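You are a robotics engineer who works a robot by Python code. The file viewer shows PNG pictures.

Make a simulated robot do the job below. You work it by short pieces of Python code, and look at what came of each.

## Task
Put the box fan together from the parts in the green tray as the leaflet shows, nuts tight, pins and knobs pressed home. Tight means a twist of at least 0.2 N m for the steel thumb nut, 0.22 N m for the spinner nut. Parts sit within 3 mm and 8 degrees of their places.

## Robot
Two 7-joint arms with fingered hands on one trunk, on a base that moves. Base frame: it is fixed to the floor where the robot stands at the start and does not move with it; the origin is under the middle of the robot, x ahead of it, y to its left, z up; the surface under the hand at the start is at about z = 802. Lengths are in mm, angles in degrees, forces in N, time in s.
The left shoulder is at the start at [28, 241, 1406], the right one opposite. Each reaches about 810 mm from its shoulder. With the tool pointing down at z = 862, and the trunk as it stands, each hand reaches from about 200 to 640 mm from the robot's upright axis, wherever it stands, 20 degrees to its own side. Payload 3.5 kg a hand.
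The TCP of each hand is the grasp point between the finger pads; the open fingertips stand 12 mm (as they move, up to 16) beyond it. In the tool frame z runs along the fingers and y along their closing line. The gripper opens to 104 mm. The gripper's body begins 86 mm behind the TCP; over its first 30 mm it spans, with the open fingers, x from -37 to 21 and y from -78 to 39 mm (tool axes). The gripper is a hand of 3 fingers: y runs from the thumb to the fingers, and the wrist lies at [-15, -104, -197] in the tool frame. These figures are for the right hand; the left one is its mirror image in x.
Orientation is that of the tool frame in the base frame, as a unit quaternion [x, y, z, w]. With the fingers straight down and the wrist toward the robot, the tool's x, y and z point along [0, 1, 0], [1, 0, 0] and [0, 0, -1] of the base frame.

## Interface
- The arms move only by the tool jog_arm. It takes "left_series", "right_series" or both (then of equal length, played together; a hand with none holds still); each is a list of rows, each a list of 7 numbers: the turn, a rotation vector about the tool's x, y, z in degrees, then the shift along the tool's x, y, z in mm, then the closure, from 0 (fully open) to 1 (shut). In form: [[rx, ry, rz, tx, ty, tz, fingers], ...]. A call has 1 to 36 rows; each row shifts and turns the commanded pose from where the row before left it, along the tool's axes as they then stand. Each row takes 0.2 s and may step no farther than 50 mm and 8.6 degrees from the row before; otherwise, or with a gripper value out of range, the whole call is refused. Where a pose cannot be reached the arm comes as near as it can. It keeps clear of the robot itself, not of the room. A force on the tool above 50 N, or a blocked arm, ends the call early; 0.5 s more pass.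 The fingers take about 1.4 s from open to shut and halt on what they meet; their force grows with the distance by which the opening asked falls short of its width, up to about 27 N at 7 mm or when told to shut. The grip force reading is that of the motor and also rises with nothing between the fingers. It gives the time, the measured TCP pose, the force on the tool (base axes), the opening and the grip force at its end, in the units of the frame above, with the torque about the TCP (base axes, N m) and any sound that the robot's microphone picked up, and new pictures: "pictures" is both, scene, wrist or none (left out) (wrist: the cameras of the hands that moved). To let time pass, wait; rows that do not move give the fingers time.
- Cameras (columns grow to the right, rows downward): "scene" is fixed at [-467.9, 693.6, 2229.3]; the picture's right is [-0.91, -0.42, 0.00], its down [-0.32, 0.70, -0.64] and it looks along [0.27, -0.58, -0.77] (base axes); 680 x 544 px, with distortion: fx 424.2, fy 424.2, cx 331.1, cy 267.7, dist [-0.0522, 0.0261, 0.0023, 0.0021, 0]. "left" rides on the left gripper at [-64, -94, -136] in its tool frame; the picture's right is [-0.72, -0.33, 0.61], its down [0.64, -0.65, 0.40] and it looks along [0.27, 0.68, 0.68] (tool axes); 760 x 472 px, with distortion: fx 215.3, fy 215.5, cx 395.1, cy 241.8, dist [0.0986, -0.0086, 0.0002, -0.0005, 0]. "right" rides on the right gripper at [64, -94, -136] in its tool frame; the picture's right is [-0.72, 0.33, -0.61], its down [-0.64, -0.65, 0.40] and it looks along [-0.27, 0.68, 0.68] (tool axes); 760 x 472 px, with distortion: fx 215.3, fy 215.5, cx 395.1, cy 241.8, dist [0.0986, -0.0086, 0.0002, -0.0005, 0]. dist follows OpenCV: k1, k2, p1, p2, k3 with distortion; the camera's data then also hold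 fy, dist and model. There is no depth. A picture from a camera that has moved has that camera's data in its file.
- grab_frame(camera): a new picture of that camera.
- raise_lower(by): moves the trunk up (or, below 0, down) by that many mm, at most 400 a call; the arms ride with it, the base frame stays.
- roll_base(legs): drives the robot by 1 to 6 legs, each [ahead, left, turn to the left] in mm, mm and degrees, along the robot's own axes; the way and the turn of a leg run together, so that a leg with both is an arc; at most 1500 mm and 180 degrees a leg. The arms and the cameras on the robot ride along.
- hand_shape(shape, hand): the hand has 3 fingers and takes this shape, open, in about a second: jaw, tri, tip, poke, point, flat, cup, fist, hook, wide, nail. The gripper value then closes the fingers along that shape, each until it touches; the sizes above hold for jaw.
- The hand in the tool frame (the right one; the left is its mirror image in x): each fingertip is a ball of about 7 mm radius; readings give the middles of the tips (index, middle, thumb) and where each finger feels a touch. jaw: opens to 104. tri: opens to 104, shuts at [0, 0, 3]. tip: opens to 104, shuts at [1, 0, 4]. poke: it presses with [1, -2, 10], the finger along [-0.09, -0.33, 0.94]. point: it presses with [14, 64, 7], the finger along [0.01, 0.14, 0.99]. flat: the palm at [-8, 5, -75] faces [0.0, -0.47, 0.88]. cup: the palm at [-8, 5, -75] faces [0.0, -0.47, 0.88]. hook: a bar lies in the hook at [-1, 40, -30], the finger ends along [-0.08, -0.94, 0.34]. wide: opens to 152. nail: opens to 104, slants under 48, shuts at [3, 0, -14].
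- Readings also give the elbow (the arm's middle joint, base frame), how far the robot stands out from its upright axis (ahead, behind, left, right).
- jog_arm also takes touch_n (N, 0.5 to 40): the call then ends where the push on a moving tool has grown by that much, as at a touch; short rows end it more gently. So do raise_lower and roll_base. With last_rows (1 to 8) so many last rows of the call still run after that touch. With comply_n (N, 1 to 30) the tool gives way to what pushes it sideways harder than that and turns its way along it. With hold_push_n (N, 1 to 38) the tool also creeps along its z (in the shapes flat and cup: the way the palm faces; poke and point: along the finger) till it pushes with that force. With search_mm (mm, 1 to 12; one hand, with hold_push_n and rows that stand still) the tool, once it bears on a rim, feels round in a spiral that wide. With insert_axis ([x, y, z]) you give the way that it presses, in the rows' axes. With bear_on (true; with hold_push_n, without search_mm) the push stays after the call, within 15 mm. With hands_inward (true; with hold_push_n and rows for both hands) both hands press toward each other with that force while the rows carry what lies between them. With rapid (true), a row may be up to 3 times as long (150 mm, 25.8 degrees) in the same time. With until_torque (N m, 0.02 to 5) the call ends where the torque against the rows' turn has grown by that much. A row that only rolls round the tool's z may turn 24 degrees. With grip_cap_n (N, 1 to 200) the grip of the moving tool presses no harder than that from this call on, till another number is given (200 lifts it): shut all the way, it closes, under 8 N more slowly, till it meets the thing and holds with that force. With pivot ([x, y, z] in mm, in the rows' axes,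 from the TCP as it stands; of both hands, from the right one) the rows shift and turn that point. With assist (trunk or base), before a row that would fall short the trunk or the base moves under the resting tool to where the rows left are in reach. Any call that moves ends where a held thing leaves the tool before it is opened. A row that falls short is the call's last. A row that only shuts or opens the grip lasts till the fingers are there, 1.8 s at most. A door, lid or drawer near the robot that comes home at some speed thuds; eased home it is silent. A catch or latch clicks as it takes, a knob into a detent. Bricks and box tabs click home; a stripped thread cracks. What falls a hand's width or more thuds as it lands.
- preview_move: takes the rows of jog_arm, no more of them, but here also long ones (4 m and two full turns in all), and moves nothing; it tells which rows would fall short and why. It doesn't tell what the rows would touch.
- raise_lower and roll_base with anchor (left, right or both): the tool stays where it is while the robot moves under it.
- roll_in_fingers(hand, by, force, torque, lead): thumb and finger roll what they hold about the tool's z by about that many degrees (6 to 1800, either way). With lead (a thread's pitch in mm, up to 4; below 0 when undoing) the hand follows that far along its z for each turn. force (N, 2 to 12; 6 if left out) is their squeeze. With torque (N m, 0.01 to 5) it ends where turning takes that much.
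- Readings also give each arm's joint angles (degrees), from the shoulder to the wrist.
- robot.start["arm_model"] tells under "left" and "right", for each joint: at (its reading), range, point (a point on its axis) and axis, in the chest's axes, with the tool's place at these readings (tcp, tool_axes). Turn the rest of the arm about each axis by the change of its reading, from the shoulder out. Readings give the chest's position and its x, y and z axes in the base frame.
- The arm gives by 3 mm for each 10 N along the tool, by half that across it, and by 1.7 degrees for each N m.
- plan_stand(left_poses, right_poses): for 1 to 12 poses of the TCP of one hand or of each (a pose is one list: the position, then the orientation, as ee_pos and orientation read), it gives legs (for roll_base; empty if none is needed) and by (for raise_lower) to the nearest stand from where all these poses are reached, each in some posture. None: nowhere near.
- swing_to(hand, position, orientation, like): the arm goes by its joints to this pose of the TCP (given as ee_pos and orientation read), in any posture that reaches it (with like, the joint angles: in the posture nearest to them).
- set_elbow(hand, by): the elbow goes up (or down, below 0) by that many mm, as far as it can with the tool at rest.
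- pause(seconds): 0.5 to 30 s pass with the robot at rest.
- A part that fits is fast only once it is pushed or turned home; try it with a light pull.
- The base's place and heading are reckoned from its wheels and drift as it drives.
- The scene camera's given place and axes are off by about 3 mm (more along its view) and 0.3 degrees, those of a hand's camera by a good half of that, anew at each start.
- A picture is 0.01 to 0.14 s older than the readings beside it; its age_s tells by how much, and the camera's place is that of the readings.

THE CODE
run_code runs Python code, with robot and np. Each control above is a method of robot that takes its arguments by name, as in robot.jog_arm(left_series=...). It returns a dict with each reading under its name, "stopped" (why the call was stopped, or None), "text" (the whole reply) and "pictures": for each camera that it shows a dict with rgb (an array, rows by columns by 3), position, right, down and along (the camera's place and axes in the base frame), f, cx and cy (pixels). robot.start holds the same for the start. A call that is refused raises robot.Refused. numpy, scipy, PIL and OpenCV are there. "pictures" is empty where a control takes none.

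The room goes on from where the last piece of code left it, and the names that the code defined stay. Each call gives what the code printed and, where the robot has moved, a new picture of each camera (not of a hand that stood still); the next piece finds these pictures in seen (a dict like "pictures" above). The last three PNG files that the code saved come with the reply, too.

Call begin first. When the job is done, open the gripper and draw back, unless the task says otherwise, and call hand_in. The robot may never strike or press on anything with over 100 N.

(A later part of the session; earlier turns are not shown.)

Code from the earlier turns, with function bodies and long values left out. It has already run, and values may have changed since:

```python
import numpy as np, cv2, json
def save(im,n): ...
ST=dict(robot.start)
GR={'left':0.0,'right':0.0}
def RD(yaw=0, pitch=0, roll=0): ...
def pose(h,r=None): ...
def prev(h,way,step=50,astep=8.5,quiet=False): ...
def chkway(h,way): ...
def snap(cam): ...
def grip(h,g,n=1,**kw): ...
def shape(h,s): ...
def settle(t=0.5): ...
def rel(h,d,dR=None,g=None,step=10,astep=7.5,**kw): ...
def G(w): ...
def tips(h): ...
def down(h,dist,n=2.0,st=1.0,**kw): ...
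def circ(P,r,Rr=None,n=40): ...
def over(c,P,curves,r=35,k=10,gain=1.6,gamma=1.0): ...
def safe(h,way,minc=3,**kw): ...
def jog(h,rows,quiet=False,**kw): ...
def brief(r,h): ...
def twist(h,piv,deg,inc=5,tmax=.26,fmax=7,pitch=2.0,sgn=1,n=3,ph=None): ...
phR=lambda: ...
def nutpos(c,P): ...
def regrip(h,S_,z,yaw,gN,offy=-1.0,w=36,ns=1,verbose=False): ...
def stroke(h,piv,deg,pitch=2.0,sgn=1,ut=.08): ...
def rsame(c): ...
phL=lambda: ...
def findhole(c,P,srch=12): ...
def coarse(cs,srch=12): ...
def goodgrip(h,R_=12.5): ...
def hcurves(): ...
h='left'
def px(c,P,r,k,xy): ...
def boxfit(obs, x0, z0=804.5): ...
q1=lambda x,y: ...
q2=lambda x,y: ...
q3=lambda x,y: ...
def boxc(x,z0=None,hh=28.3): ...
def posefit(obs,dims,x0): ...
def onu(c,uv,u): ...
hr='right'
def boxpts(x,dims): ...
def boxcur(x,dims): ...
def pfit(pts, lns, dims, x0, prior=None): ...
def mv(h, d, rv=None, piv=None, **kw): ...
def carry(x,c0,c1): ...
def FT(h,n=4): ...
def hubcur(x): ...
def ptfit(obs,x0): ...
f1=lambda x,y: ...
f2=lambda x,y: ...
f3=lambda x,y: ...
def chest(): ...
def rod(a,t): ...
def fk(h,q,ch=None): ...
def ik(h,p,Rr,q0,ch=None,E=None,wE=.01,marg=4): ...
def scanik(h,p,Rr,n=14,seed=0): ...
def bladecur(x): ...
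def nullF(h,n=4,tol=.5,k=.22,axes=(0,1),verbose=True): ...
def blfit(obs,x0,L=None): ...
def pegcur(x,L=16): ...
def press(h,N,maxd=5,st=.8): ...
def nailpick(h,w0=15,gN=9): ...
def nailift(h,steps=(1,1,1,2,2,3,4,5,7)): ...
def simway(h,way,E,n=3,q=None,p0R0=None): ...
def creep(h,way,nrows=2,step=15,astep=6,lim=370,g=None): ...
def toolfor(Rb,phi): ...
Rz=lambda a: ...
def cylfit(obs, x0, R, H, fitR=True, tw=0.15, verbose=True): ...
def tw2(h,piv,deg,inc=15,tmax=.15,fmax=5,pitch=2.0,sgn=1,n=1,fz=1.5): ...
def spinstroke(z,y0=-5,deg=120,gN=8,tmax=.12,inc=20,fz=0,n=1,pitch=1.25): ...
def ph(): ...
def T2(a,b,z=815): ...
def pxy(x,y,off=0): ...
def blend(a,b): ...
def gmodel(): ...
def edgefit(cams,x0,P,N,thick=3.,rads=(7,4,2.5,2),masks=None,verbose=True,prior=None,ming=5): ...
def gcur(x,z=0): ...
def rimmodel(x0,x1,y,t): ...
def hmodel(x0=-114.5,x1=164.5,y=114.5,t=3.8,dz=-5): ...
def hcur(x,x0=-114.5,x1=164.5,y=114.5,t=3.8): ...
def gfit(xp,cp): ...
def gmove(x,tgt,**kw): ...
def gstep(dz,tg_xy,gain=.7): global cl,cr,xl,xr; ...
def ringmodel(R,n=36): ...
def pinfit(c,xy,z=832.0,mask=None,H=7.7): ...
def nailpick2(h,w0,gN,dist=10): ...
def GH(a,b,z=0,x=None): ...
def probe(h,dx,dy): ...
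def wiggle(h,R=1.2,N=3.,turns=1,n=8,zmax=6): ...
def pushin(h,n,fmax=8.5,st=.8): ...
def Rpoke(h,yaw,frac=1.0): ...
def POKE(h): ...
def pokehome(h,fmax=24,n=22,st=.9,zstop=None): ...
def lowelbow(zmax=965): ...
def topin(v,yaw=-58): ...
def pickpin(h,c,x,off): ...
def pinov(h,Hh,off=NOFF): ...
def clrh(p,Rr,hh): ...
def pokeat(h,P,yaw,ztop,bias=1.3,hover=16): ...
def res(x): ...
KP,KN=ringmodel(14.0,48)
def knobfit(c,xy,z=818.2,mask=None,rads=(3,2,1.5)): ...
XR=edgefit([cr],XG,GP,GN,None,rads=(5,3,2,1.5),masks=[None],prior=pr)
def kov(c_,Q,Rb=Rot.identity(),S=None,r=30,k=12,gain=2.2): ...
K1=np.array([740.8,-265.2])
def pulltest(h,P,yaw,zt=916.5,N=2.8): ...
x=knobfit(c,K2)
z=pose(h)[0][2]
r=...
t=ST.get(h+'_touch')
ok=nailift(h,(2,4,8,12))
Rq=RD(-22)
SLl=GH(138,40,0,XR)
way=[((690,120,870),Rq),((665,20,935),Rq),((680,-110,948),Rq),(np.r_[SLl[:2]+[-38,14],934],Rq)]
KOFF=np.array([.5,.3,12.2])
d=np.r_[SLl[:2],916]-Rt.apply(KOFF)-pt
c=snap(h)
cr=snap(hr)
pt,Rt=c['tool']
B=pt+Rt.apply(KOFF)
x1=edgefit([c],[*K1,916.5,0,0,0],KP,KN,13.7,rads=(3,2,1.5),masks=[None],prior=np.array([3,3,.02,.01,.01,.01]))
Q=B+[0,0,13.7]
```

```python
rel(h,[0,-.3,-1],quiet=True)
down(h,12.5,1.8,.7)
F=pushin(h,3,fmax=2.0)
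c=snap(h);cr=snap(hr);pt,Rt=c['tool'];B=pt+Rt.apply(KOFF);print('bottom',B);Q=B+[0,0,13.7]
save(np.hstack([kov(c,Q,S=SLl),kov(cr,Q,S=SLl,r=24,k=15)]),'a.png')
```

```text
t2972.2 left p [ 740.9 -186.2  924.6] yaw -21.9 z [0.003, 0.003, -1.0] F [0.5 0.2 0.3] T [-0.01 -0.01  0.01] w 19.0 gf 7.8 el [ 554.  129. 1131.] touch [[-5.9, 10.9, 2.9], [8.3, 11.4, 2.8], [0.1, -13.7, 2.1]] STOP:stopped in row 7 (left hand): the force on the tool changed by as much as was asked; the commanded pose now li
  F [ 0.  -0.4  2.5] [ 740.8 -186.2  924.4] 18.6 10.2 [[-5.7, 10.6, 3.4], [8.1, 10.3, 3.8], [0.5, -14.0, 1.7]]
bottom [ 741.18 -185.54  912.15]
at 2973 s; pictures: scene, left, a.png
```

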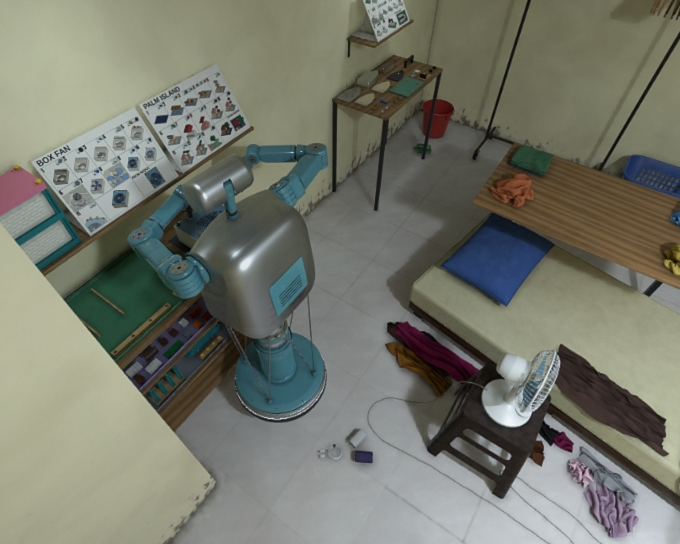

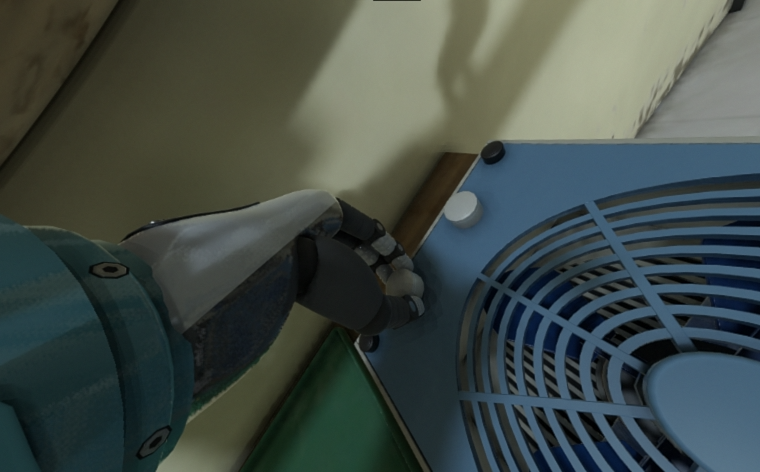

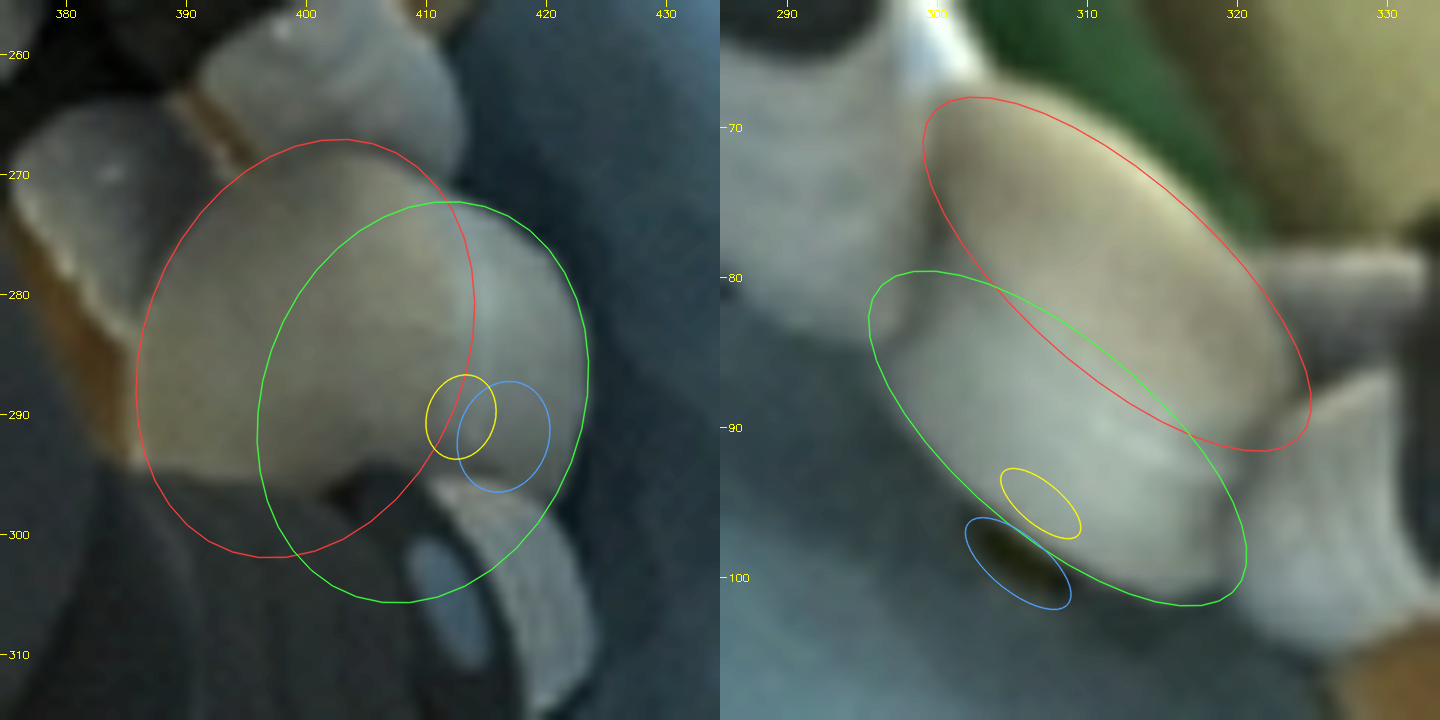

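```python
wiggle(h,R=1.3,N=2.0,turns=1,n=8,zmax=4)
c=snap(h);cr=snap(hr);pt,Rt=c['tool'];B=pt+Rt.apply(KOFF);print('bottom',B);Q=B+[0,0,13.7]
save(np.hstack([kov(c,Q,S=SLl),kov(cr,Q,S=SLl,r=24,k=15)]),'a.png');brief(ST,h)
```

```text
[1.3 0. ] dz 0.0 Ftool [0.2 0.3 0.2] [ 740.6 -185.9  921.7]
   [0.9 0.9] dz 0.7 Ftool [-0.1 -0.2  0.1] [ 740.6 -186.   921.8]
   [0.  1.3] dz 0.6 Ftool [0.1 0.  0. ] [ 740.2 -187.1  922.3]
   [-0.9  0.9] dz 0.6 Ftool [ 0.4 -0.1  0.1] [ 739.7 -187.4  921. ]
   [-1.3  0. ] dz 0.6 Ftool [0.5 0.8 0.4] [ 739.5 -187.5  919.7]
bottom [ 739.64 -186.62  907.23]
t2978.6 left p [ 739.5 -187.5  919.7] yaw -21.8 z [0.004, 0.001, -1.0] F [ 0.9  0.2 -0.4] T [-0.01  0.04 -0.05] w 18.2 gf 7.1 el [ 552.  129. 1128.] touch [[-6.6, 11.5, 3.0], [8.2, 11.1, 4.5], [1.5, -13.8, 1.8]]
at 2979 s; pictures: scene, left, a.png
```

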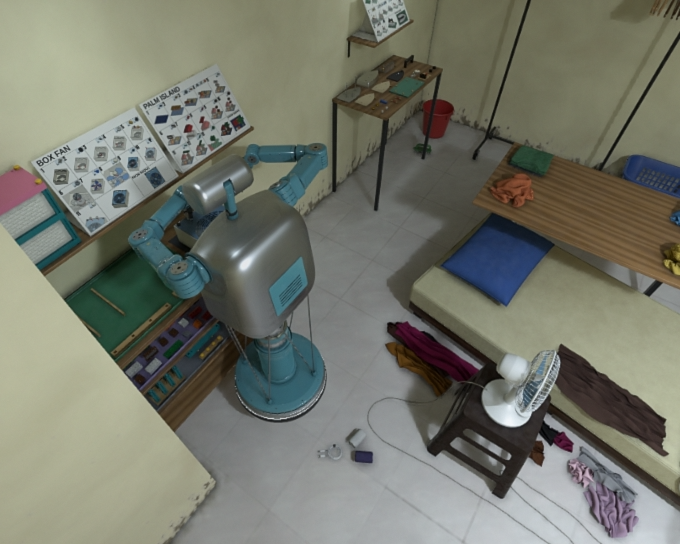

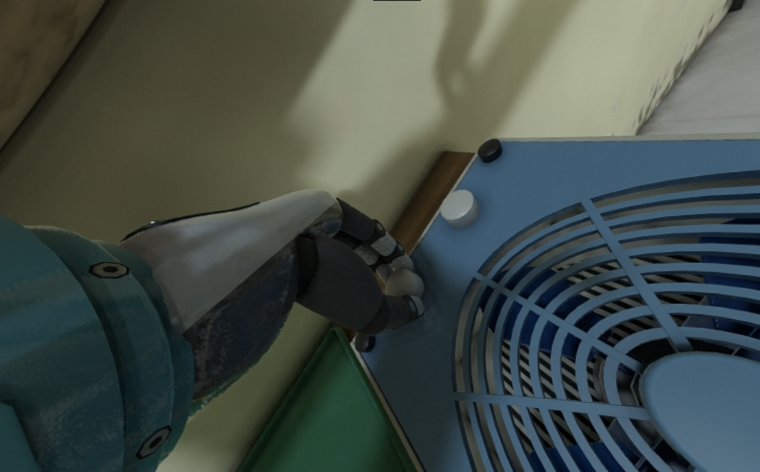

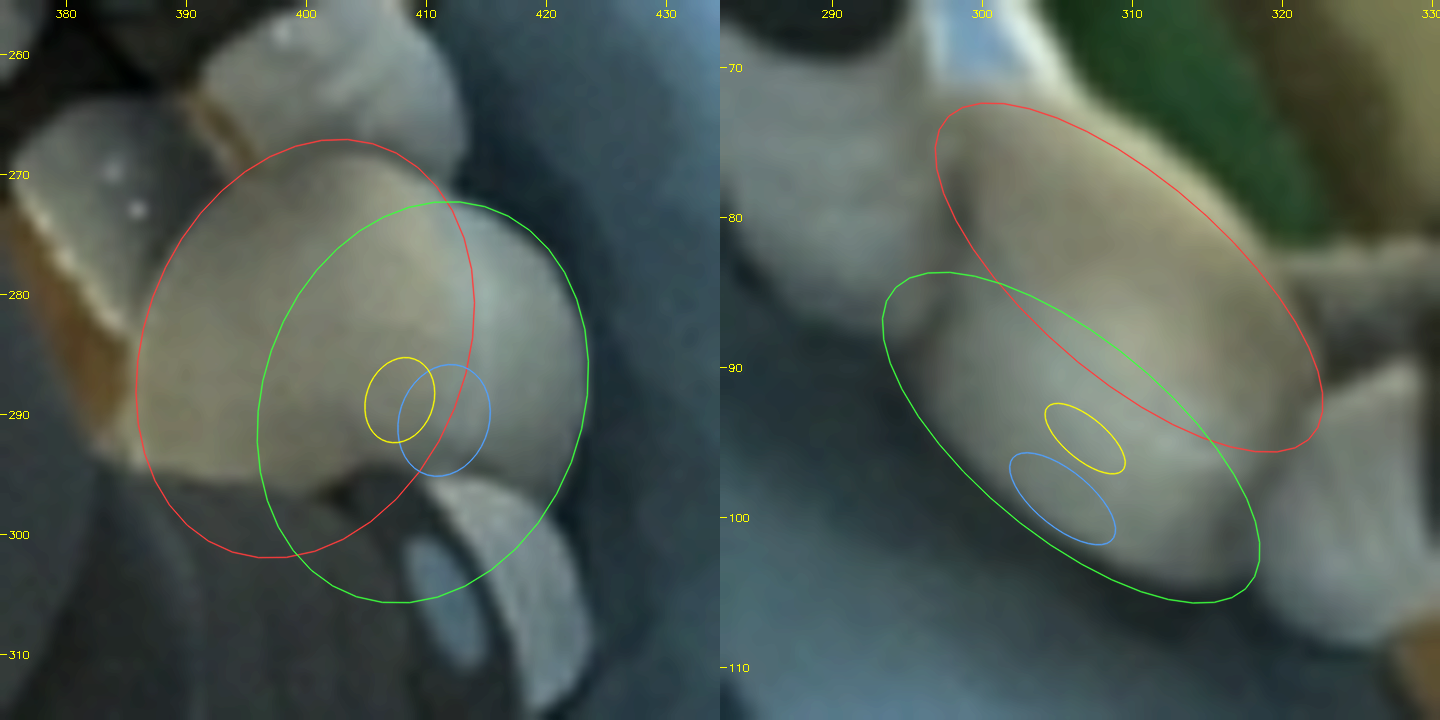

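```python
jog(h,[[0,0,0,1.0,0.2,0.6,GR[h]]],quiet=True)
down(h,7,1.8,.6)
F=pushin(h,3,fmax=3.0)
c=snap(h);cr=snap(hr);pt,Rt=c['tool'];B=pt+Rt.apply(KOFF);print('bottom',B);Q=B+[0,0,13.7]
save(np.hstack([kov(c,Q,S=SLl),kov(cr,Q,S=SLl,r=24,k=15)]),'a.png')
if B[2]<905:
    jog(h,[[0,0,0,0,0,-1.2,GR[h]]],quiet=True)
    grip(h,G(42),2);rel(h,[0,0,22],step=6)
    p,Rr=pose(h)
    safe(h,[(p+[-22,10,10],None)],step=8)
    settle(.6);c=snap(h);cr=snap(hr)
    xl=edgefit([c],[SLl[0],SLl[1],916.5,0,0,0],KP,KN,13.7,rads=(3,2,1.5),masks=[None],prior=np.array([.3,.3,5,.01,.01,.01]))
    xk=edgefit([cr],[SLl[0],SLl[1],916.5,0,0,0],KP,KN,13.7,rads=(3,2,1.5),masks=[None],prior=np.array([.3,.3,5,.01,.01,.01]))
    save(np.hstack([kov(c,xl[:3],S=SLl),kov(cr,xk[:3],S=SLl,r=24,k=15)]),'b.png')
```

```text
t2982.1 left p [ 740.7 -186.4  914.3] yaw -21.9 z [0.003, 0.003, -1.0] F [-0.1  0.7 -0.7] T [0.01 0.01 0.  ] w 18.7 gf 8.2 el [ 554.  127. 1125.] touch [[-5.7, 11.1, 3.9], [7.7, 11.4, 2.8], [-0.3, -13.6, 2.0]] STOP:stopped in row 12 (left hand): the force on the tool changed by as much as was asked; the commanded pose now l
  F [0.8 0.3 2.7] [ 739.6 -187.9  915.1] 18.7 10.2 [[-6.2, 10.6, 2.9], [7.9, 11.4, 3.1], [0.1, -15.7, 4.2]]
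  F [0.6 0.6 4.3] [ 739.6 -188.   915.1] 18.8 10.6 [[-6.0, 10.8, 3.3], [8.3, 11.3, 3.5], [-1.2, -15.7, 5.1]]
bottom [ 740.24 -187.07  903.35]
t2986.0 left p [ 739.9 -188.1  914.9] yaw -21.8 z [0.005, 0.004, -1.0] F [0.3 0.  1.7] T [0.01 0.02 0.02] w 42.2 gf 4.9 el [ 554.  128. 1123.] touch [[-11.9, 30.2, 11.7], None, [-4.5, -32.1, 11.8]] 
t2986.9 left p [ 739.7 -187.8  915.6] yaw -21.8 z [0.005, 0.004, -1.0] F [ 0.3 -0.4  0.1] T [-0.02  0.03  0.  ] w 41.3 gf 0.1 el [ 554.  128. 1123.]  STOP:stopped in row 2 (left hand): the held thing left the tool; the commanded pose is now the measured one
Traceback (most recent call last):
  File "code365", line 8, in <module>
    grip(h,G(42),2);rel(h,[0,0,22],step=6)
                    ~~~^^^^^^^^^^^^^^^^^^^
  File "code29", line 25, in rel
    return jog(h,mkrows(p0,R0,[(p0+np.array(d,float),(dR*R0) if dR is not None else None)],GR[h] if g is None else g,step,astep),**kw)
  File "code57", line 12, in jog
    if bad: raise Exception('unexpected stop')
            ^^^^^^^^^^^^^^^^^^^^^^^^^^^^^^^^^^
Exception: unexpected stop
at 2987 s; pictures: scene, left, a.png
```

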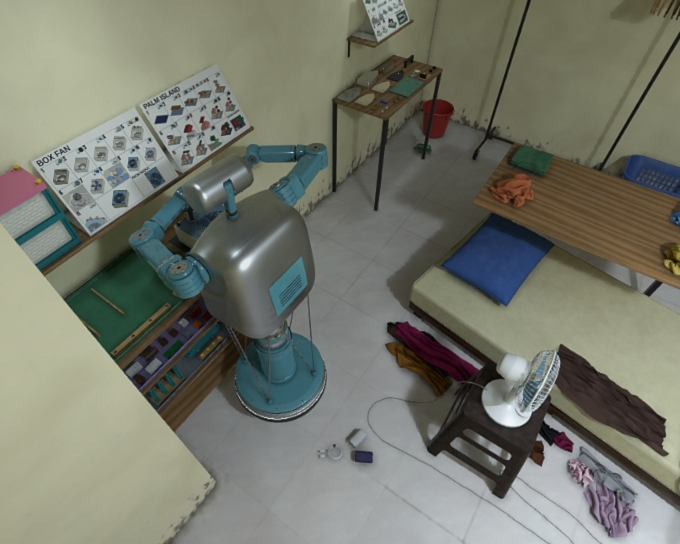

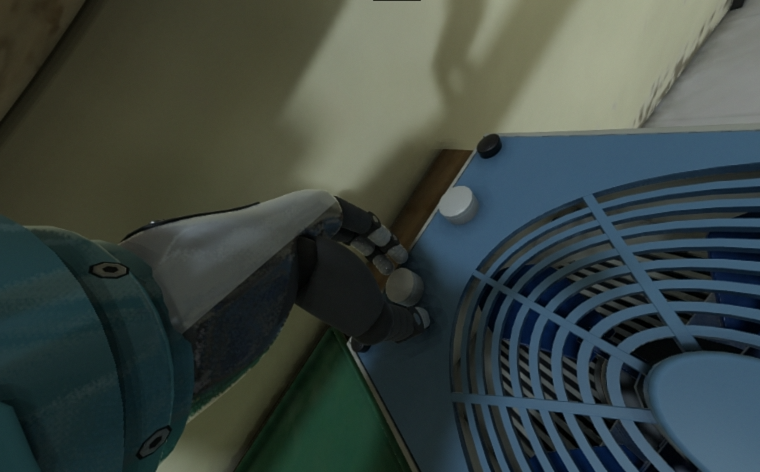

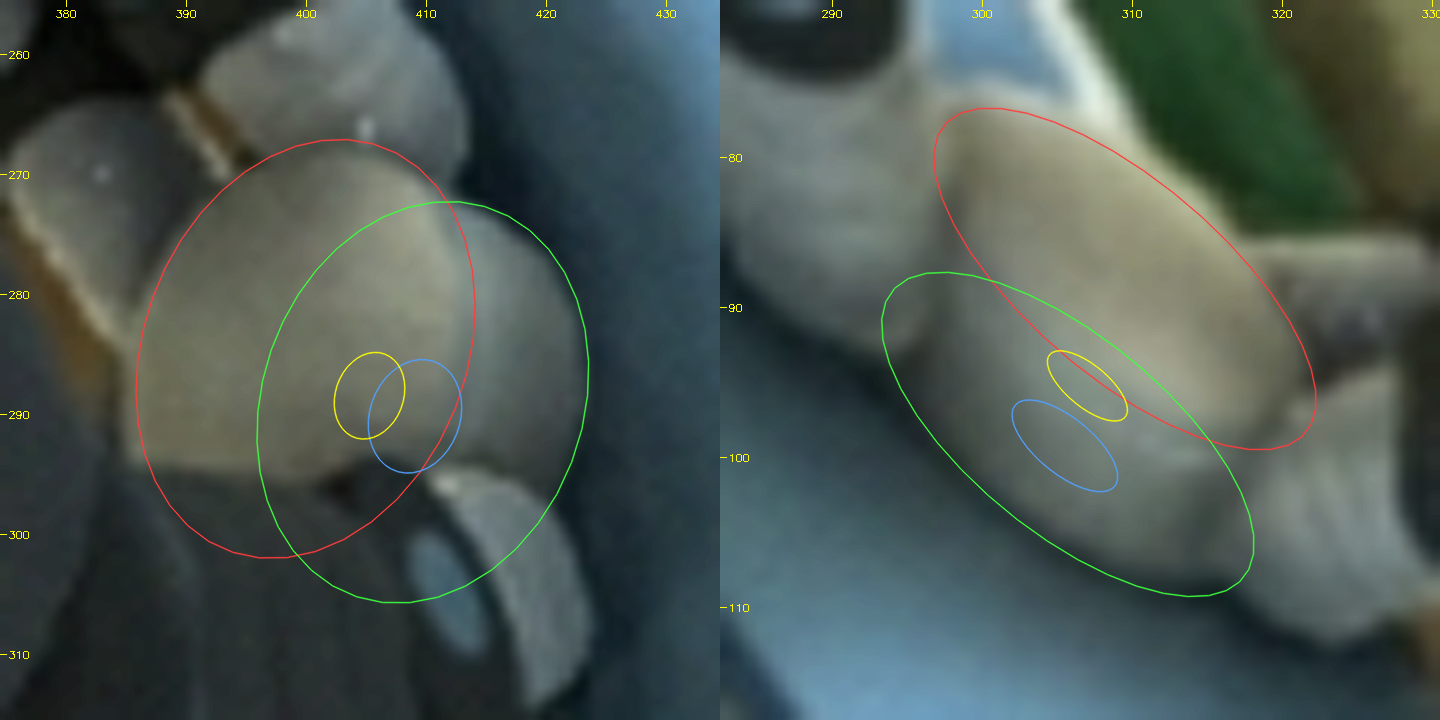

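```python
rel(h,[0,0,21],step=6)
p,Rr=pose(h)
safe(h,[(p+[-22,10,10],None)],step=8)
settle(.6);c=snap(h);cr=snap(hr)
xl=edgefit([c],[SLl[0],SLl[1],916.5,0,0,0],KP,KN,13.7,rads=(3,2,1.5),masks=[None],prior=np.array([.3,.3,5,.01,.01,.01]))
xk=edgefit([cr],[SLl[0],SLl[1],916.5,0,0,0],KP,KN,13.7,rads=(3,2,1.5),masks=[None],prior=np.array([.3,.3,5,.01,.01,.01]))
save(np.hstack([kov(c,xl[:3],S=SLl),kov(cr,xk[:3],S=SLl,r=24,k=15)]),'b.png');cr0=cr
```

```text
t2988.0 left p [ 739.3 -187.8  936.2] yaw -21.9 z [0.006, 0.002, -1.0] F [-0.1 -1.   0.7] T [ 0.01  0.01 -0.01] w 41.3 gf 0.1 el [ 550.  125. 1135.]  
t2989.1 left p [ 717.7 -177.3  945.6] yaw -21.9 z [0.006, 0.002, -1.0] F [-0.1 -0.7 -0.8] T [-0.03 -0.01  0.  ] w 41.3 gf 0.0 el [ 555.  144. 1134.]  
fit [ 741.19 -185.65  916.51] rot [ 0. -0. -0.] n [47] med 0.14
fit [ 741.21 -185.55  917.1 ] rot [-0. -0.  0.] n [48] med 0.23
at 2990 s; pictures: scene, left, b.png
```

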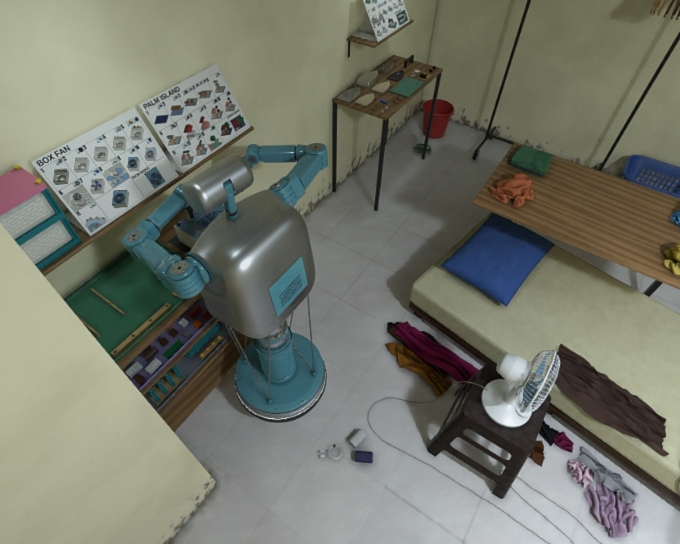

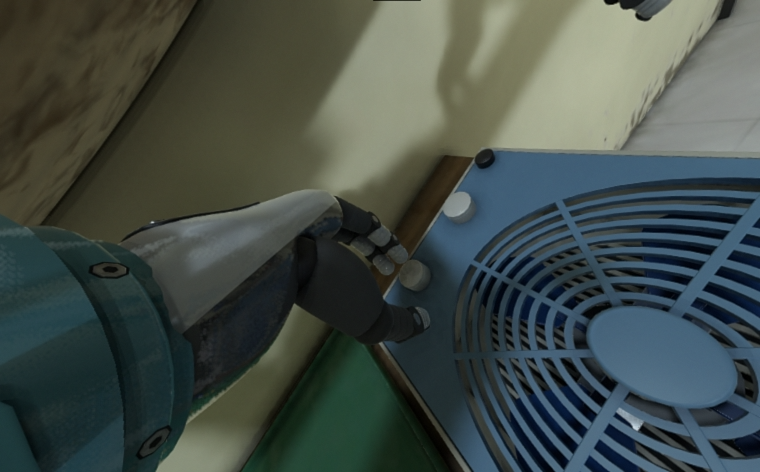

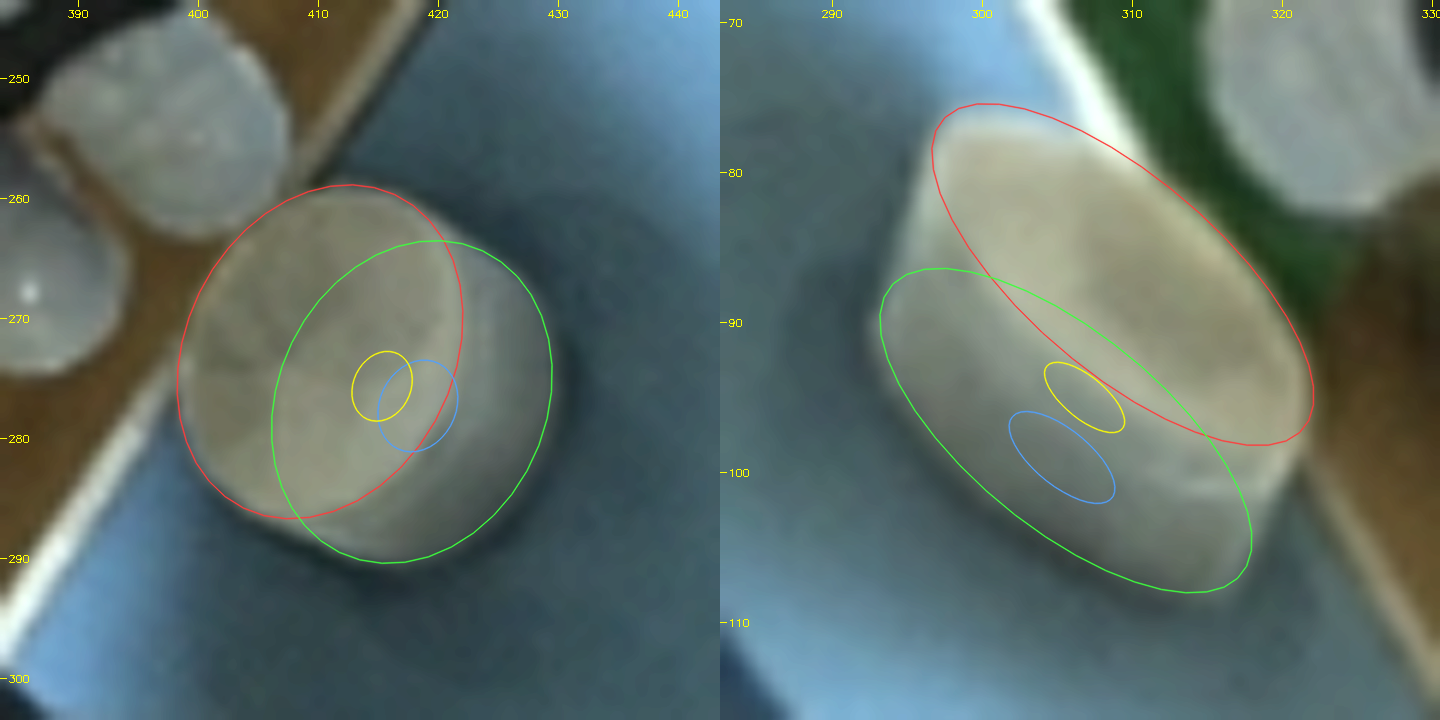

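```python
K2=np.array([741.2,-185.6])
shape(h,'poke')
c=pokeat(h,K2,-28,916.5,bias=0.5)
p,Rr=pose(h);e=(p+Rr.apply(POKE(h)))[:2]-K2;print(e)
if np.hypot(*e)<3:
    down(h,9,2.5,.8);hist=pokehome(h,fmax=15,n=18)
    c=snap(h);save(over(c,np.r_[K2,915],[circ(np.r_[K2,916.5],14)],32,12,2.0),'b.png')
```

```text
t2993.1 left p [ 743.3 -183.7  942.5] yaw -27.1 z [0.25, -0.232, -0.94] F [-0.3  0.3  0.1] T [ 0.   -0.02  0.01] w 0.0 gf 0.0 el [ 549.  193. 1102.]  
[ -2.03   0.21 -10.53]
t2994.0 left p [ 740.3 -184.2  932.6] yaw -27.1 z [0.25, -0.232, -0.94] F [ 0.3 -0.2  0.5] T [0.02 0.01 0.02] w 0.0 gf 0.0 el [ 546.  195. 1096.]  
  tips [[-1.9, 0.1, 3.6], [8.9, -2.5, -47.8], [-5.9, -3.6, -40.6]]
[-0.68 -1.03]
    !! heard: snap
t2997.4 left p [ 739.6 -183.9  928. ] yaw -27.1 z [0.25, -0.232, -0.94] F [-0.3  1.9  2. ] T [ 0.03 -0.    0.01] w 0.0 gf 0.1 el [ 545.  193. 1093.] touch [[-1.7, 2.0, 9.9], None, None] STOP:stopped in row 11 (left hand): the force on the tool changed by as much as was asked; the commanded pose now l
  F [-0.7  0.9  3.5] tcp [ 738.8 -182.5  926.8] tip [ 739.5 -185.6  925.3] [[-2.5, 2.8, 10.2], None, None]
  F [-1.5  0.6  3.2] tcp [ 738.8 -182.5  926.8] tip [ 739.5 -185.6  925.3] [[-1.3, 3.2, 10.0], None, None]
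  F [-0.9  1.1  5.7] tcp [ 738.4 -182.4  926.6] tip [ 739.1 -185.4  925.1] [[-1.4, 3.0, 9.8], None, None]
  F [-0.5  1.3  7.6] tcp [ 738.9 -182.6  926.8] tip [ 739.6 -185.7  925.3] [[-0.1, 2.6, 11.0], None, None]
  F [ 1.9 -1.   8.8] tcp [ 740.5 -185.3  926.6] tip [ 740.3 -188.4  924.1] [[-1.3, 2.1, 10.1], None, None]
  F [ 3.1 -0.9 10.5] tcp [ 741.2 -183.8  927.9] tip [ 733.4 -183.9  926.5] [[-1.9, -6.0, 7.9], None, None]
  F [ 1.9  0.2 11.8] tcp [ 738.6 -185.   927.1] tip [ 727.  -183.3  924.5] [[-2.6, -7.9, 7.0], None, None]
  F [-4.5  2.  13.1] tcp [ 737.7 -184.   927. ] tip [ 731.8 -184.6  924.8] [[-1.9, -3.4, 8.4], None, None]
  F [-3.9  1.9 13.6] tcp [ 737.6 -184.6  927.4] tip [ 734.2 -186.4  924.7] [[-1.1, 0.0, 8.6], None, None]
  F [-6.2  3.5 14.8] tcp [ 736.2 -182.7  925. ] tip [ 737.6 -186.3  923.4] [[-1.0, 4.6, 10.1], None, None]
at 3008 s; pictures: scene, left, b.png
```

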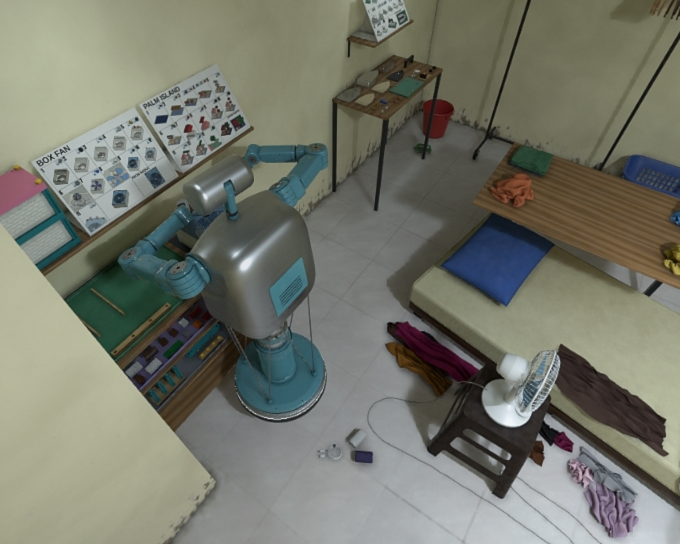

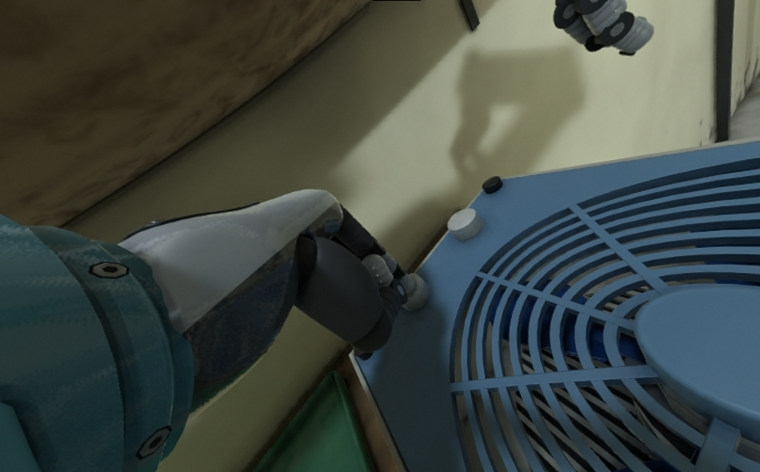

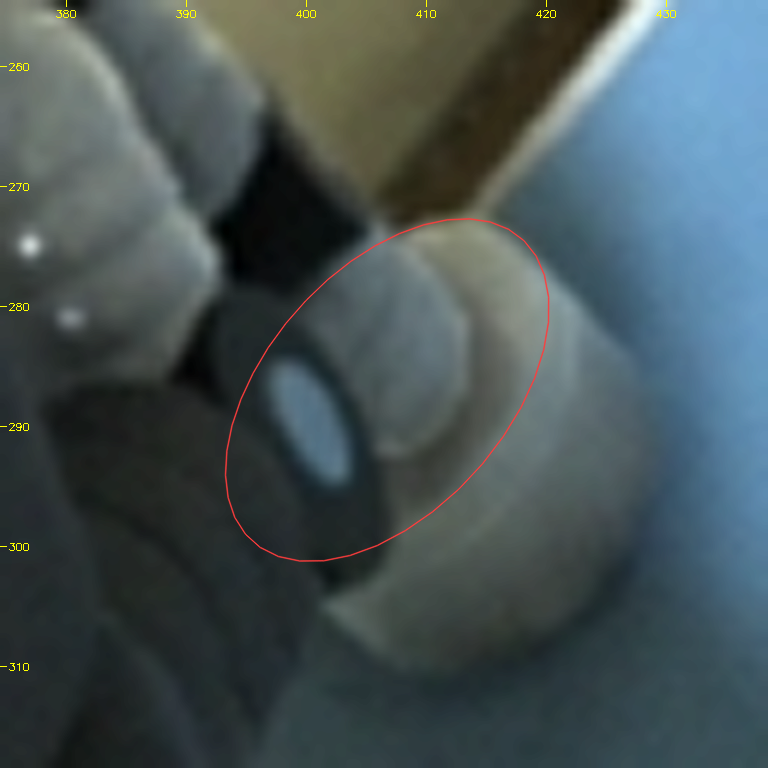

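```python
rel(h,[0,0,14],step=3,quiet=True);rel(h,[-10,4,18],step=8)
F,i=pulltest(h,K2,-24,N=2.4)
cr=snap(hr);save(np.hstack([over(cr0,xk[:3]-[0,0,8],[],24,15,2.0),over(cr,xk[:3]-[0,0,8],[],24,15,2.0)]),'b.png')
```

```text
t3010.9 left p [ 730.1 -180.3  949.4] yaw -27.1 z [0.249, -0.233, -0.94] F [-0.5  0.4 -0.4] T [-0.01 -0.   -0.01] w 0.0 gf 0.1 el [ 551.  202. 1099.]  
t3012.4 left p [ 718.7 -177.9  945.5] yaw -24.2 z [-0.001, 0.002, -1.0] F [-0.1  0.3  0.4] T [0.   0.   0.01] w 0.0 gf 0.0 el [ 556.  149. 1136.]  
t3016.4 left p [ 741.6 -185.7  934.2] yaw -23.8 z [0.002, 0.001, -1.0] F [-0.2 -0.1 -0.3] T [-0.02 -0.01  0.01] w 41.2 gf 0.0 el [ 553.  135. 1130.]  
fit [ 742.7  -185.91  916.5 ] rot [ 0. -0. -0.] n [48] med 0.13
[  1.47  -0.99 -17.68]
t3018.3 left p [ 741.5 -186.3  917.8] yaw -23.8 z [0.002, 0.001, -1.0] F [-0.3  0.4  0.2] T [0.02 0.02 0.  ] w 41.2 gf 0.1 el [ 552.  131. 1121.]  
t3020.4 left p [ 741.7 -186.3  918. ] yaw -23.8 z [0.002, 0.001, -1.0] F [ 0.2 -0.2  0.2] T [ 0.01 -0.01  0.01] w 18.5 gf 4.2 el [ 552.  131. 1121.] touch [[-7.1, 11.8, 4.0], [6.0, 11.4, 3.9], [0.3, -15.2, 2.6]] 
   F [ 0.88 -0.34  0.46] p [ 741.7 -186.3  918. ]
   F [-0.47 -0.88  0.11] p [ 742.4 -184.8  917.6]
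   F [-0.28 -0.17  1.03] p [ 742.7 -184.3  916.9]
t3023.6 left p [ 742.6 -184.5  916.5] yaw -23.8 z [0.0, 0.003, -1.0] F [-0.1 -0.4  0.5] T [ 0.01 -0.01  0.03] w 20.9 gf 9.1 el [ 548.  132. 1122.] touch [[-7.0, 11.6, 2.3], [5.5, 10.4, 3.3], [0.0, -15.0, 2.5]] 
   F [-0.61 -0.93 -0.42] p [ 742.6 -184.5  916.6]
   F [-0.14 -0.26 -0.35] p [ 742.6 -184.5  916.6]
  F [-0.1 -0.6 -0.6] [ 742.7 -184.5  917. ] 20.8 8.9 [[-6.7, 10.8, 4.2], [5.7, 11.0, 4.4], [-0.6, -15.3, 3.4]]
  F [ 0.6  0.5 -2.2] [ 741.8 -185.8  918.3] 20.2 8.8 [[-5.8, 11.4, 3.1], [6.0, 10.8, 4.4], [-0.2, -15.5, 3.0]]
    !! heard: pop
  F [ 0.1  0.5 -1.2] [ 742.5 -185.8  920.4] 18.1 9.4 [[-7.4, 10.9, 4.7], [6.2, 11.7, 3.9], [1.2, -15.3, 3.0]]
  F [ 0.2 -0.  -0.5] [ 742.6 -185.8  920.4] 19.7 8.9 [[-6.7, 10.8, 3.7], [6.2, 11.8, 4.3], [0.9, -15.0, 3.7]]
  F [0.5 0.2 0. ] [ 742.2 -186.9  921.3] 20.4 9.1 [[-7.2, 10.8, 4.4], [6.0, 12.4, 4.2], [-0.7, -14.4, 3.3]]
  F [-0.3 -0.6 -0.4] [ 741.8 -185.6  920.4] 20.4 9.3 [[-6.8, 11.0, 3.0], [6.6, 11.3, 4.7], [-1.4, -15.3, 3.3]]
  F [-0.1  0.4 -0. ] [ 743.1 -186.6  922.2] 20.2 9.0 [[-6.7, 11.5, 3.8], [6.2, 11.9, 4.4], [-0.8, -14.5, 3.2]]
  F [ 0.  -0.4  0. ] [ 742.3 -188.4  922.1] 20.2 9.2 [[-7.2, 10.5, 4.5], [5.7, 11.5, 3.5], [-0.9, -14.7, 2.7]]
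  F [-0.4 -0.4 -0.4] [ 741.8 -186.9  923.9] 20.2 8.9 [[-7.0, 10.8, 3.8], [6.3, 12.5, 4.7], [0.3, -15.1, 3.1]]
  F [ 0.1 -0.   0.3] [ 741.8 -186.9  923.9] 20.2 8.8 [[-7.3, 11.2, 3.8], [6.9, 12.7, 4.4], [-0.1, -14.6, 2.4]]
at 3036 s; pictures: scene, left, b.png
```

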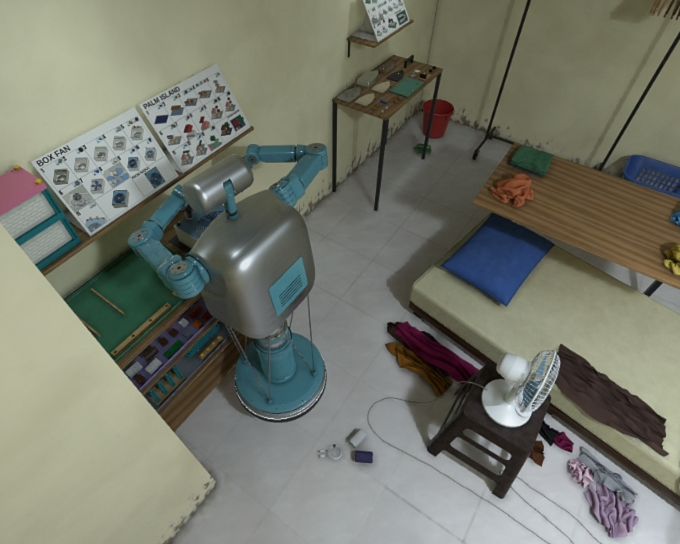

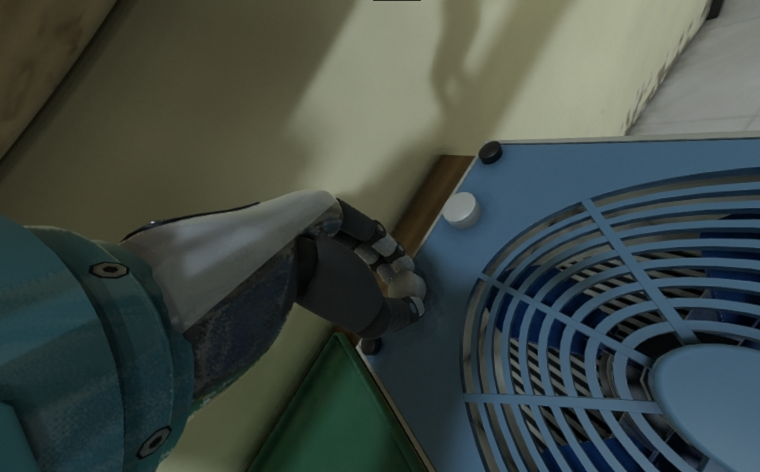

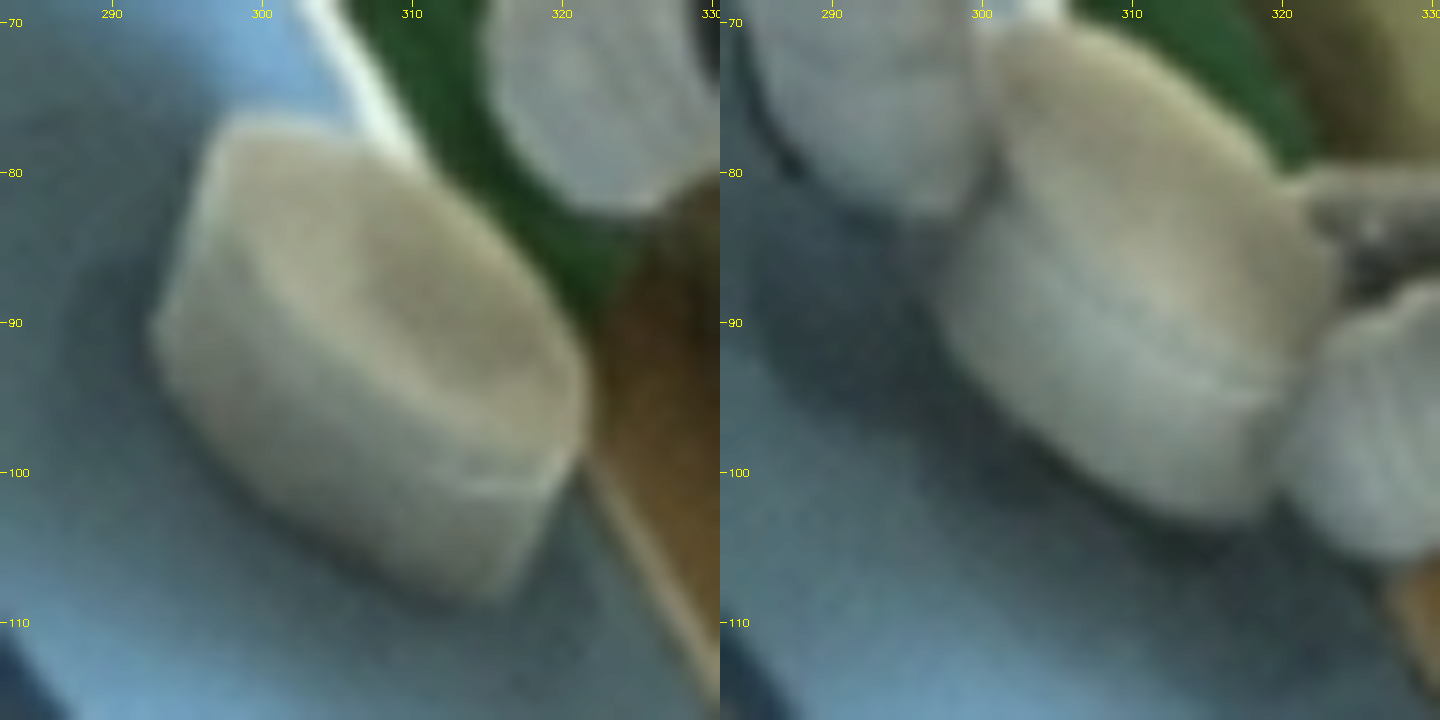

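```python
down(h,9,2.0,.6)
F=pushin(h,6,fmax=5.5)
cr=snap(hr);save(np.hstack([over(cr0,xk[:3]-[0,0,8],[],24,15,2.0),over(cr,xk[:3]-[0,0,8],[],24,15,2.0)]),'b.png')
```

```text
t3039.1 left p [ 742.2 -187.1  915.6] yaw -23.6 z [0.002, 0.001, -1.0] F [0.1 0.2 1.4] T [-0.01 -0.   -0.01] w 20.2 gf 9.0 el [ 549.  128. 1118.] touch [[-7.6, 10.3, 2.3], [5.4, 11.8, 3.3], [-0.2, -14.7, 3.0]] 
    !! heard: snap
  F [-0.5  1.7  3.6] [ 743.1 -186.8  915.5] 20.3 9.6 [[-6.5, 9.8, 2.8], [5.8, 10.5, 2.2], [-0.5, -15.3, 2.0]]
  F [-0.   1.1  3.8] [ 743.  -186.8  915.4] 20.3 9.2 [[-7.3, 10.3, 3.3], [7.7, 10.6, 3.1], [-0.4, -15.5, 2.4]]
  F [0.1 0.9 5.3] [ 742.3 -186.   914.1] 20.5 9.0 [[-6.6, 9.3, 3.3], [7.5, 10.3, 1.9], [0.5, -14.9, 2.1]]
  F [-0.   0.9  5.1] [ 742.3 -186.   913.9] 20.5 9.1 [[-6.2, 10.0, 3.3], [6.4, 10.7, 2.1], [-0.3, -15.5, 2.1]]
  F [-0.8  0.4  5.6] [ 742.4 -186.5  913.2] 19.6 9.1 [[-5.7, 11.3, 5.1], [8.3, 11.0, 3.1], [0.5, -14.9, 1.0]]
at 3044 s; pictures: scene, left, b.png
```

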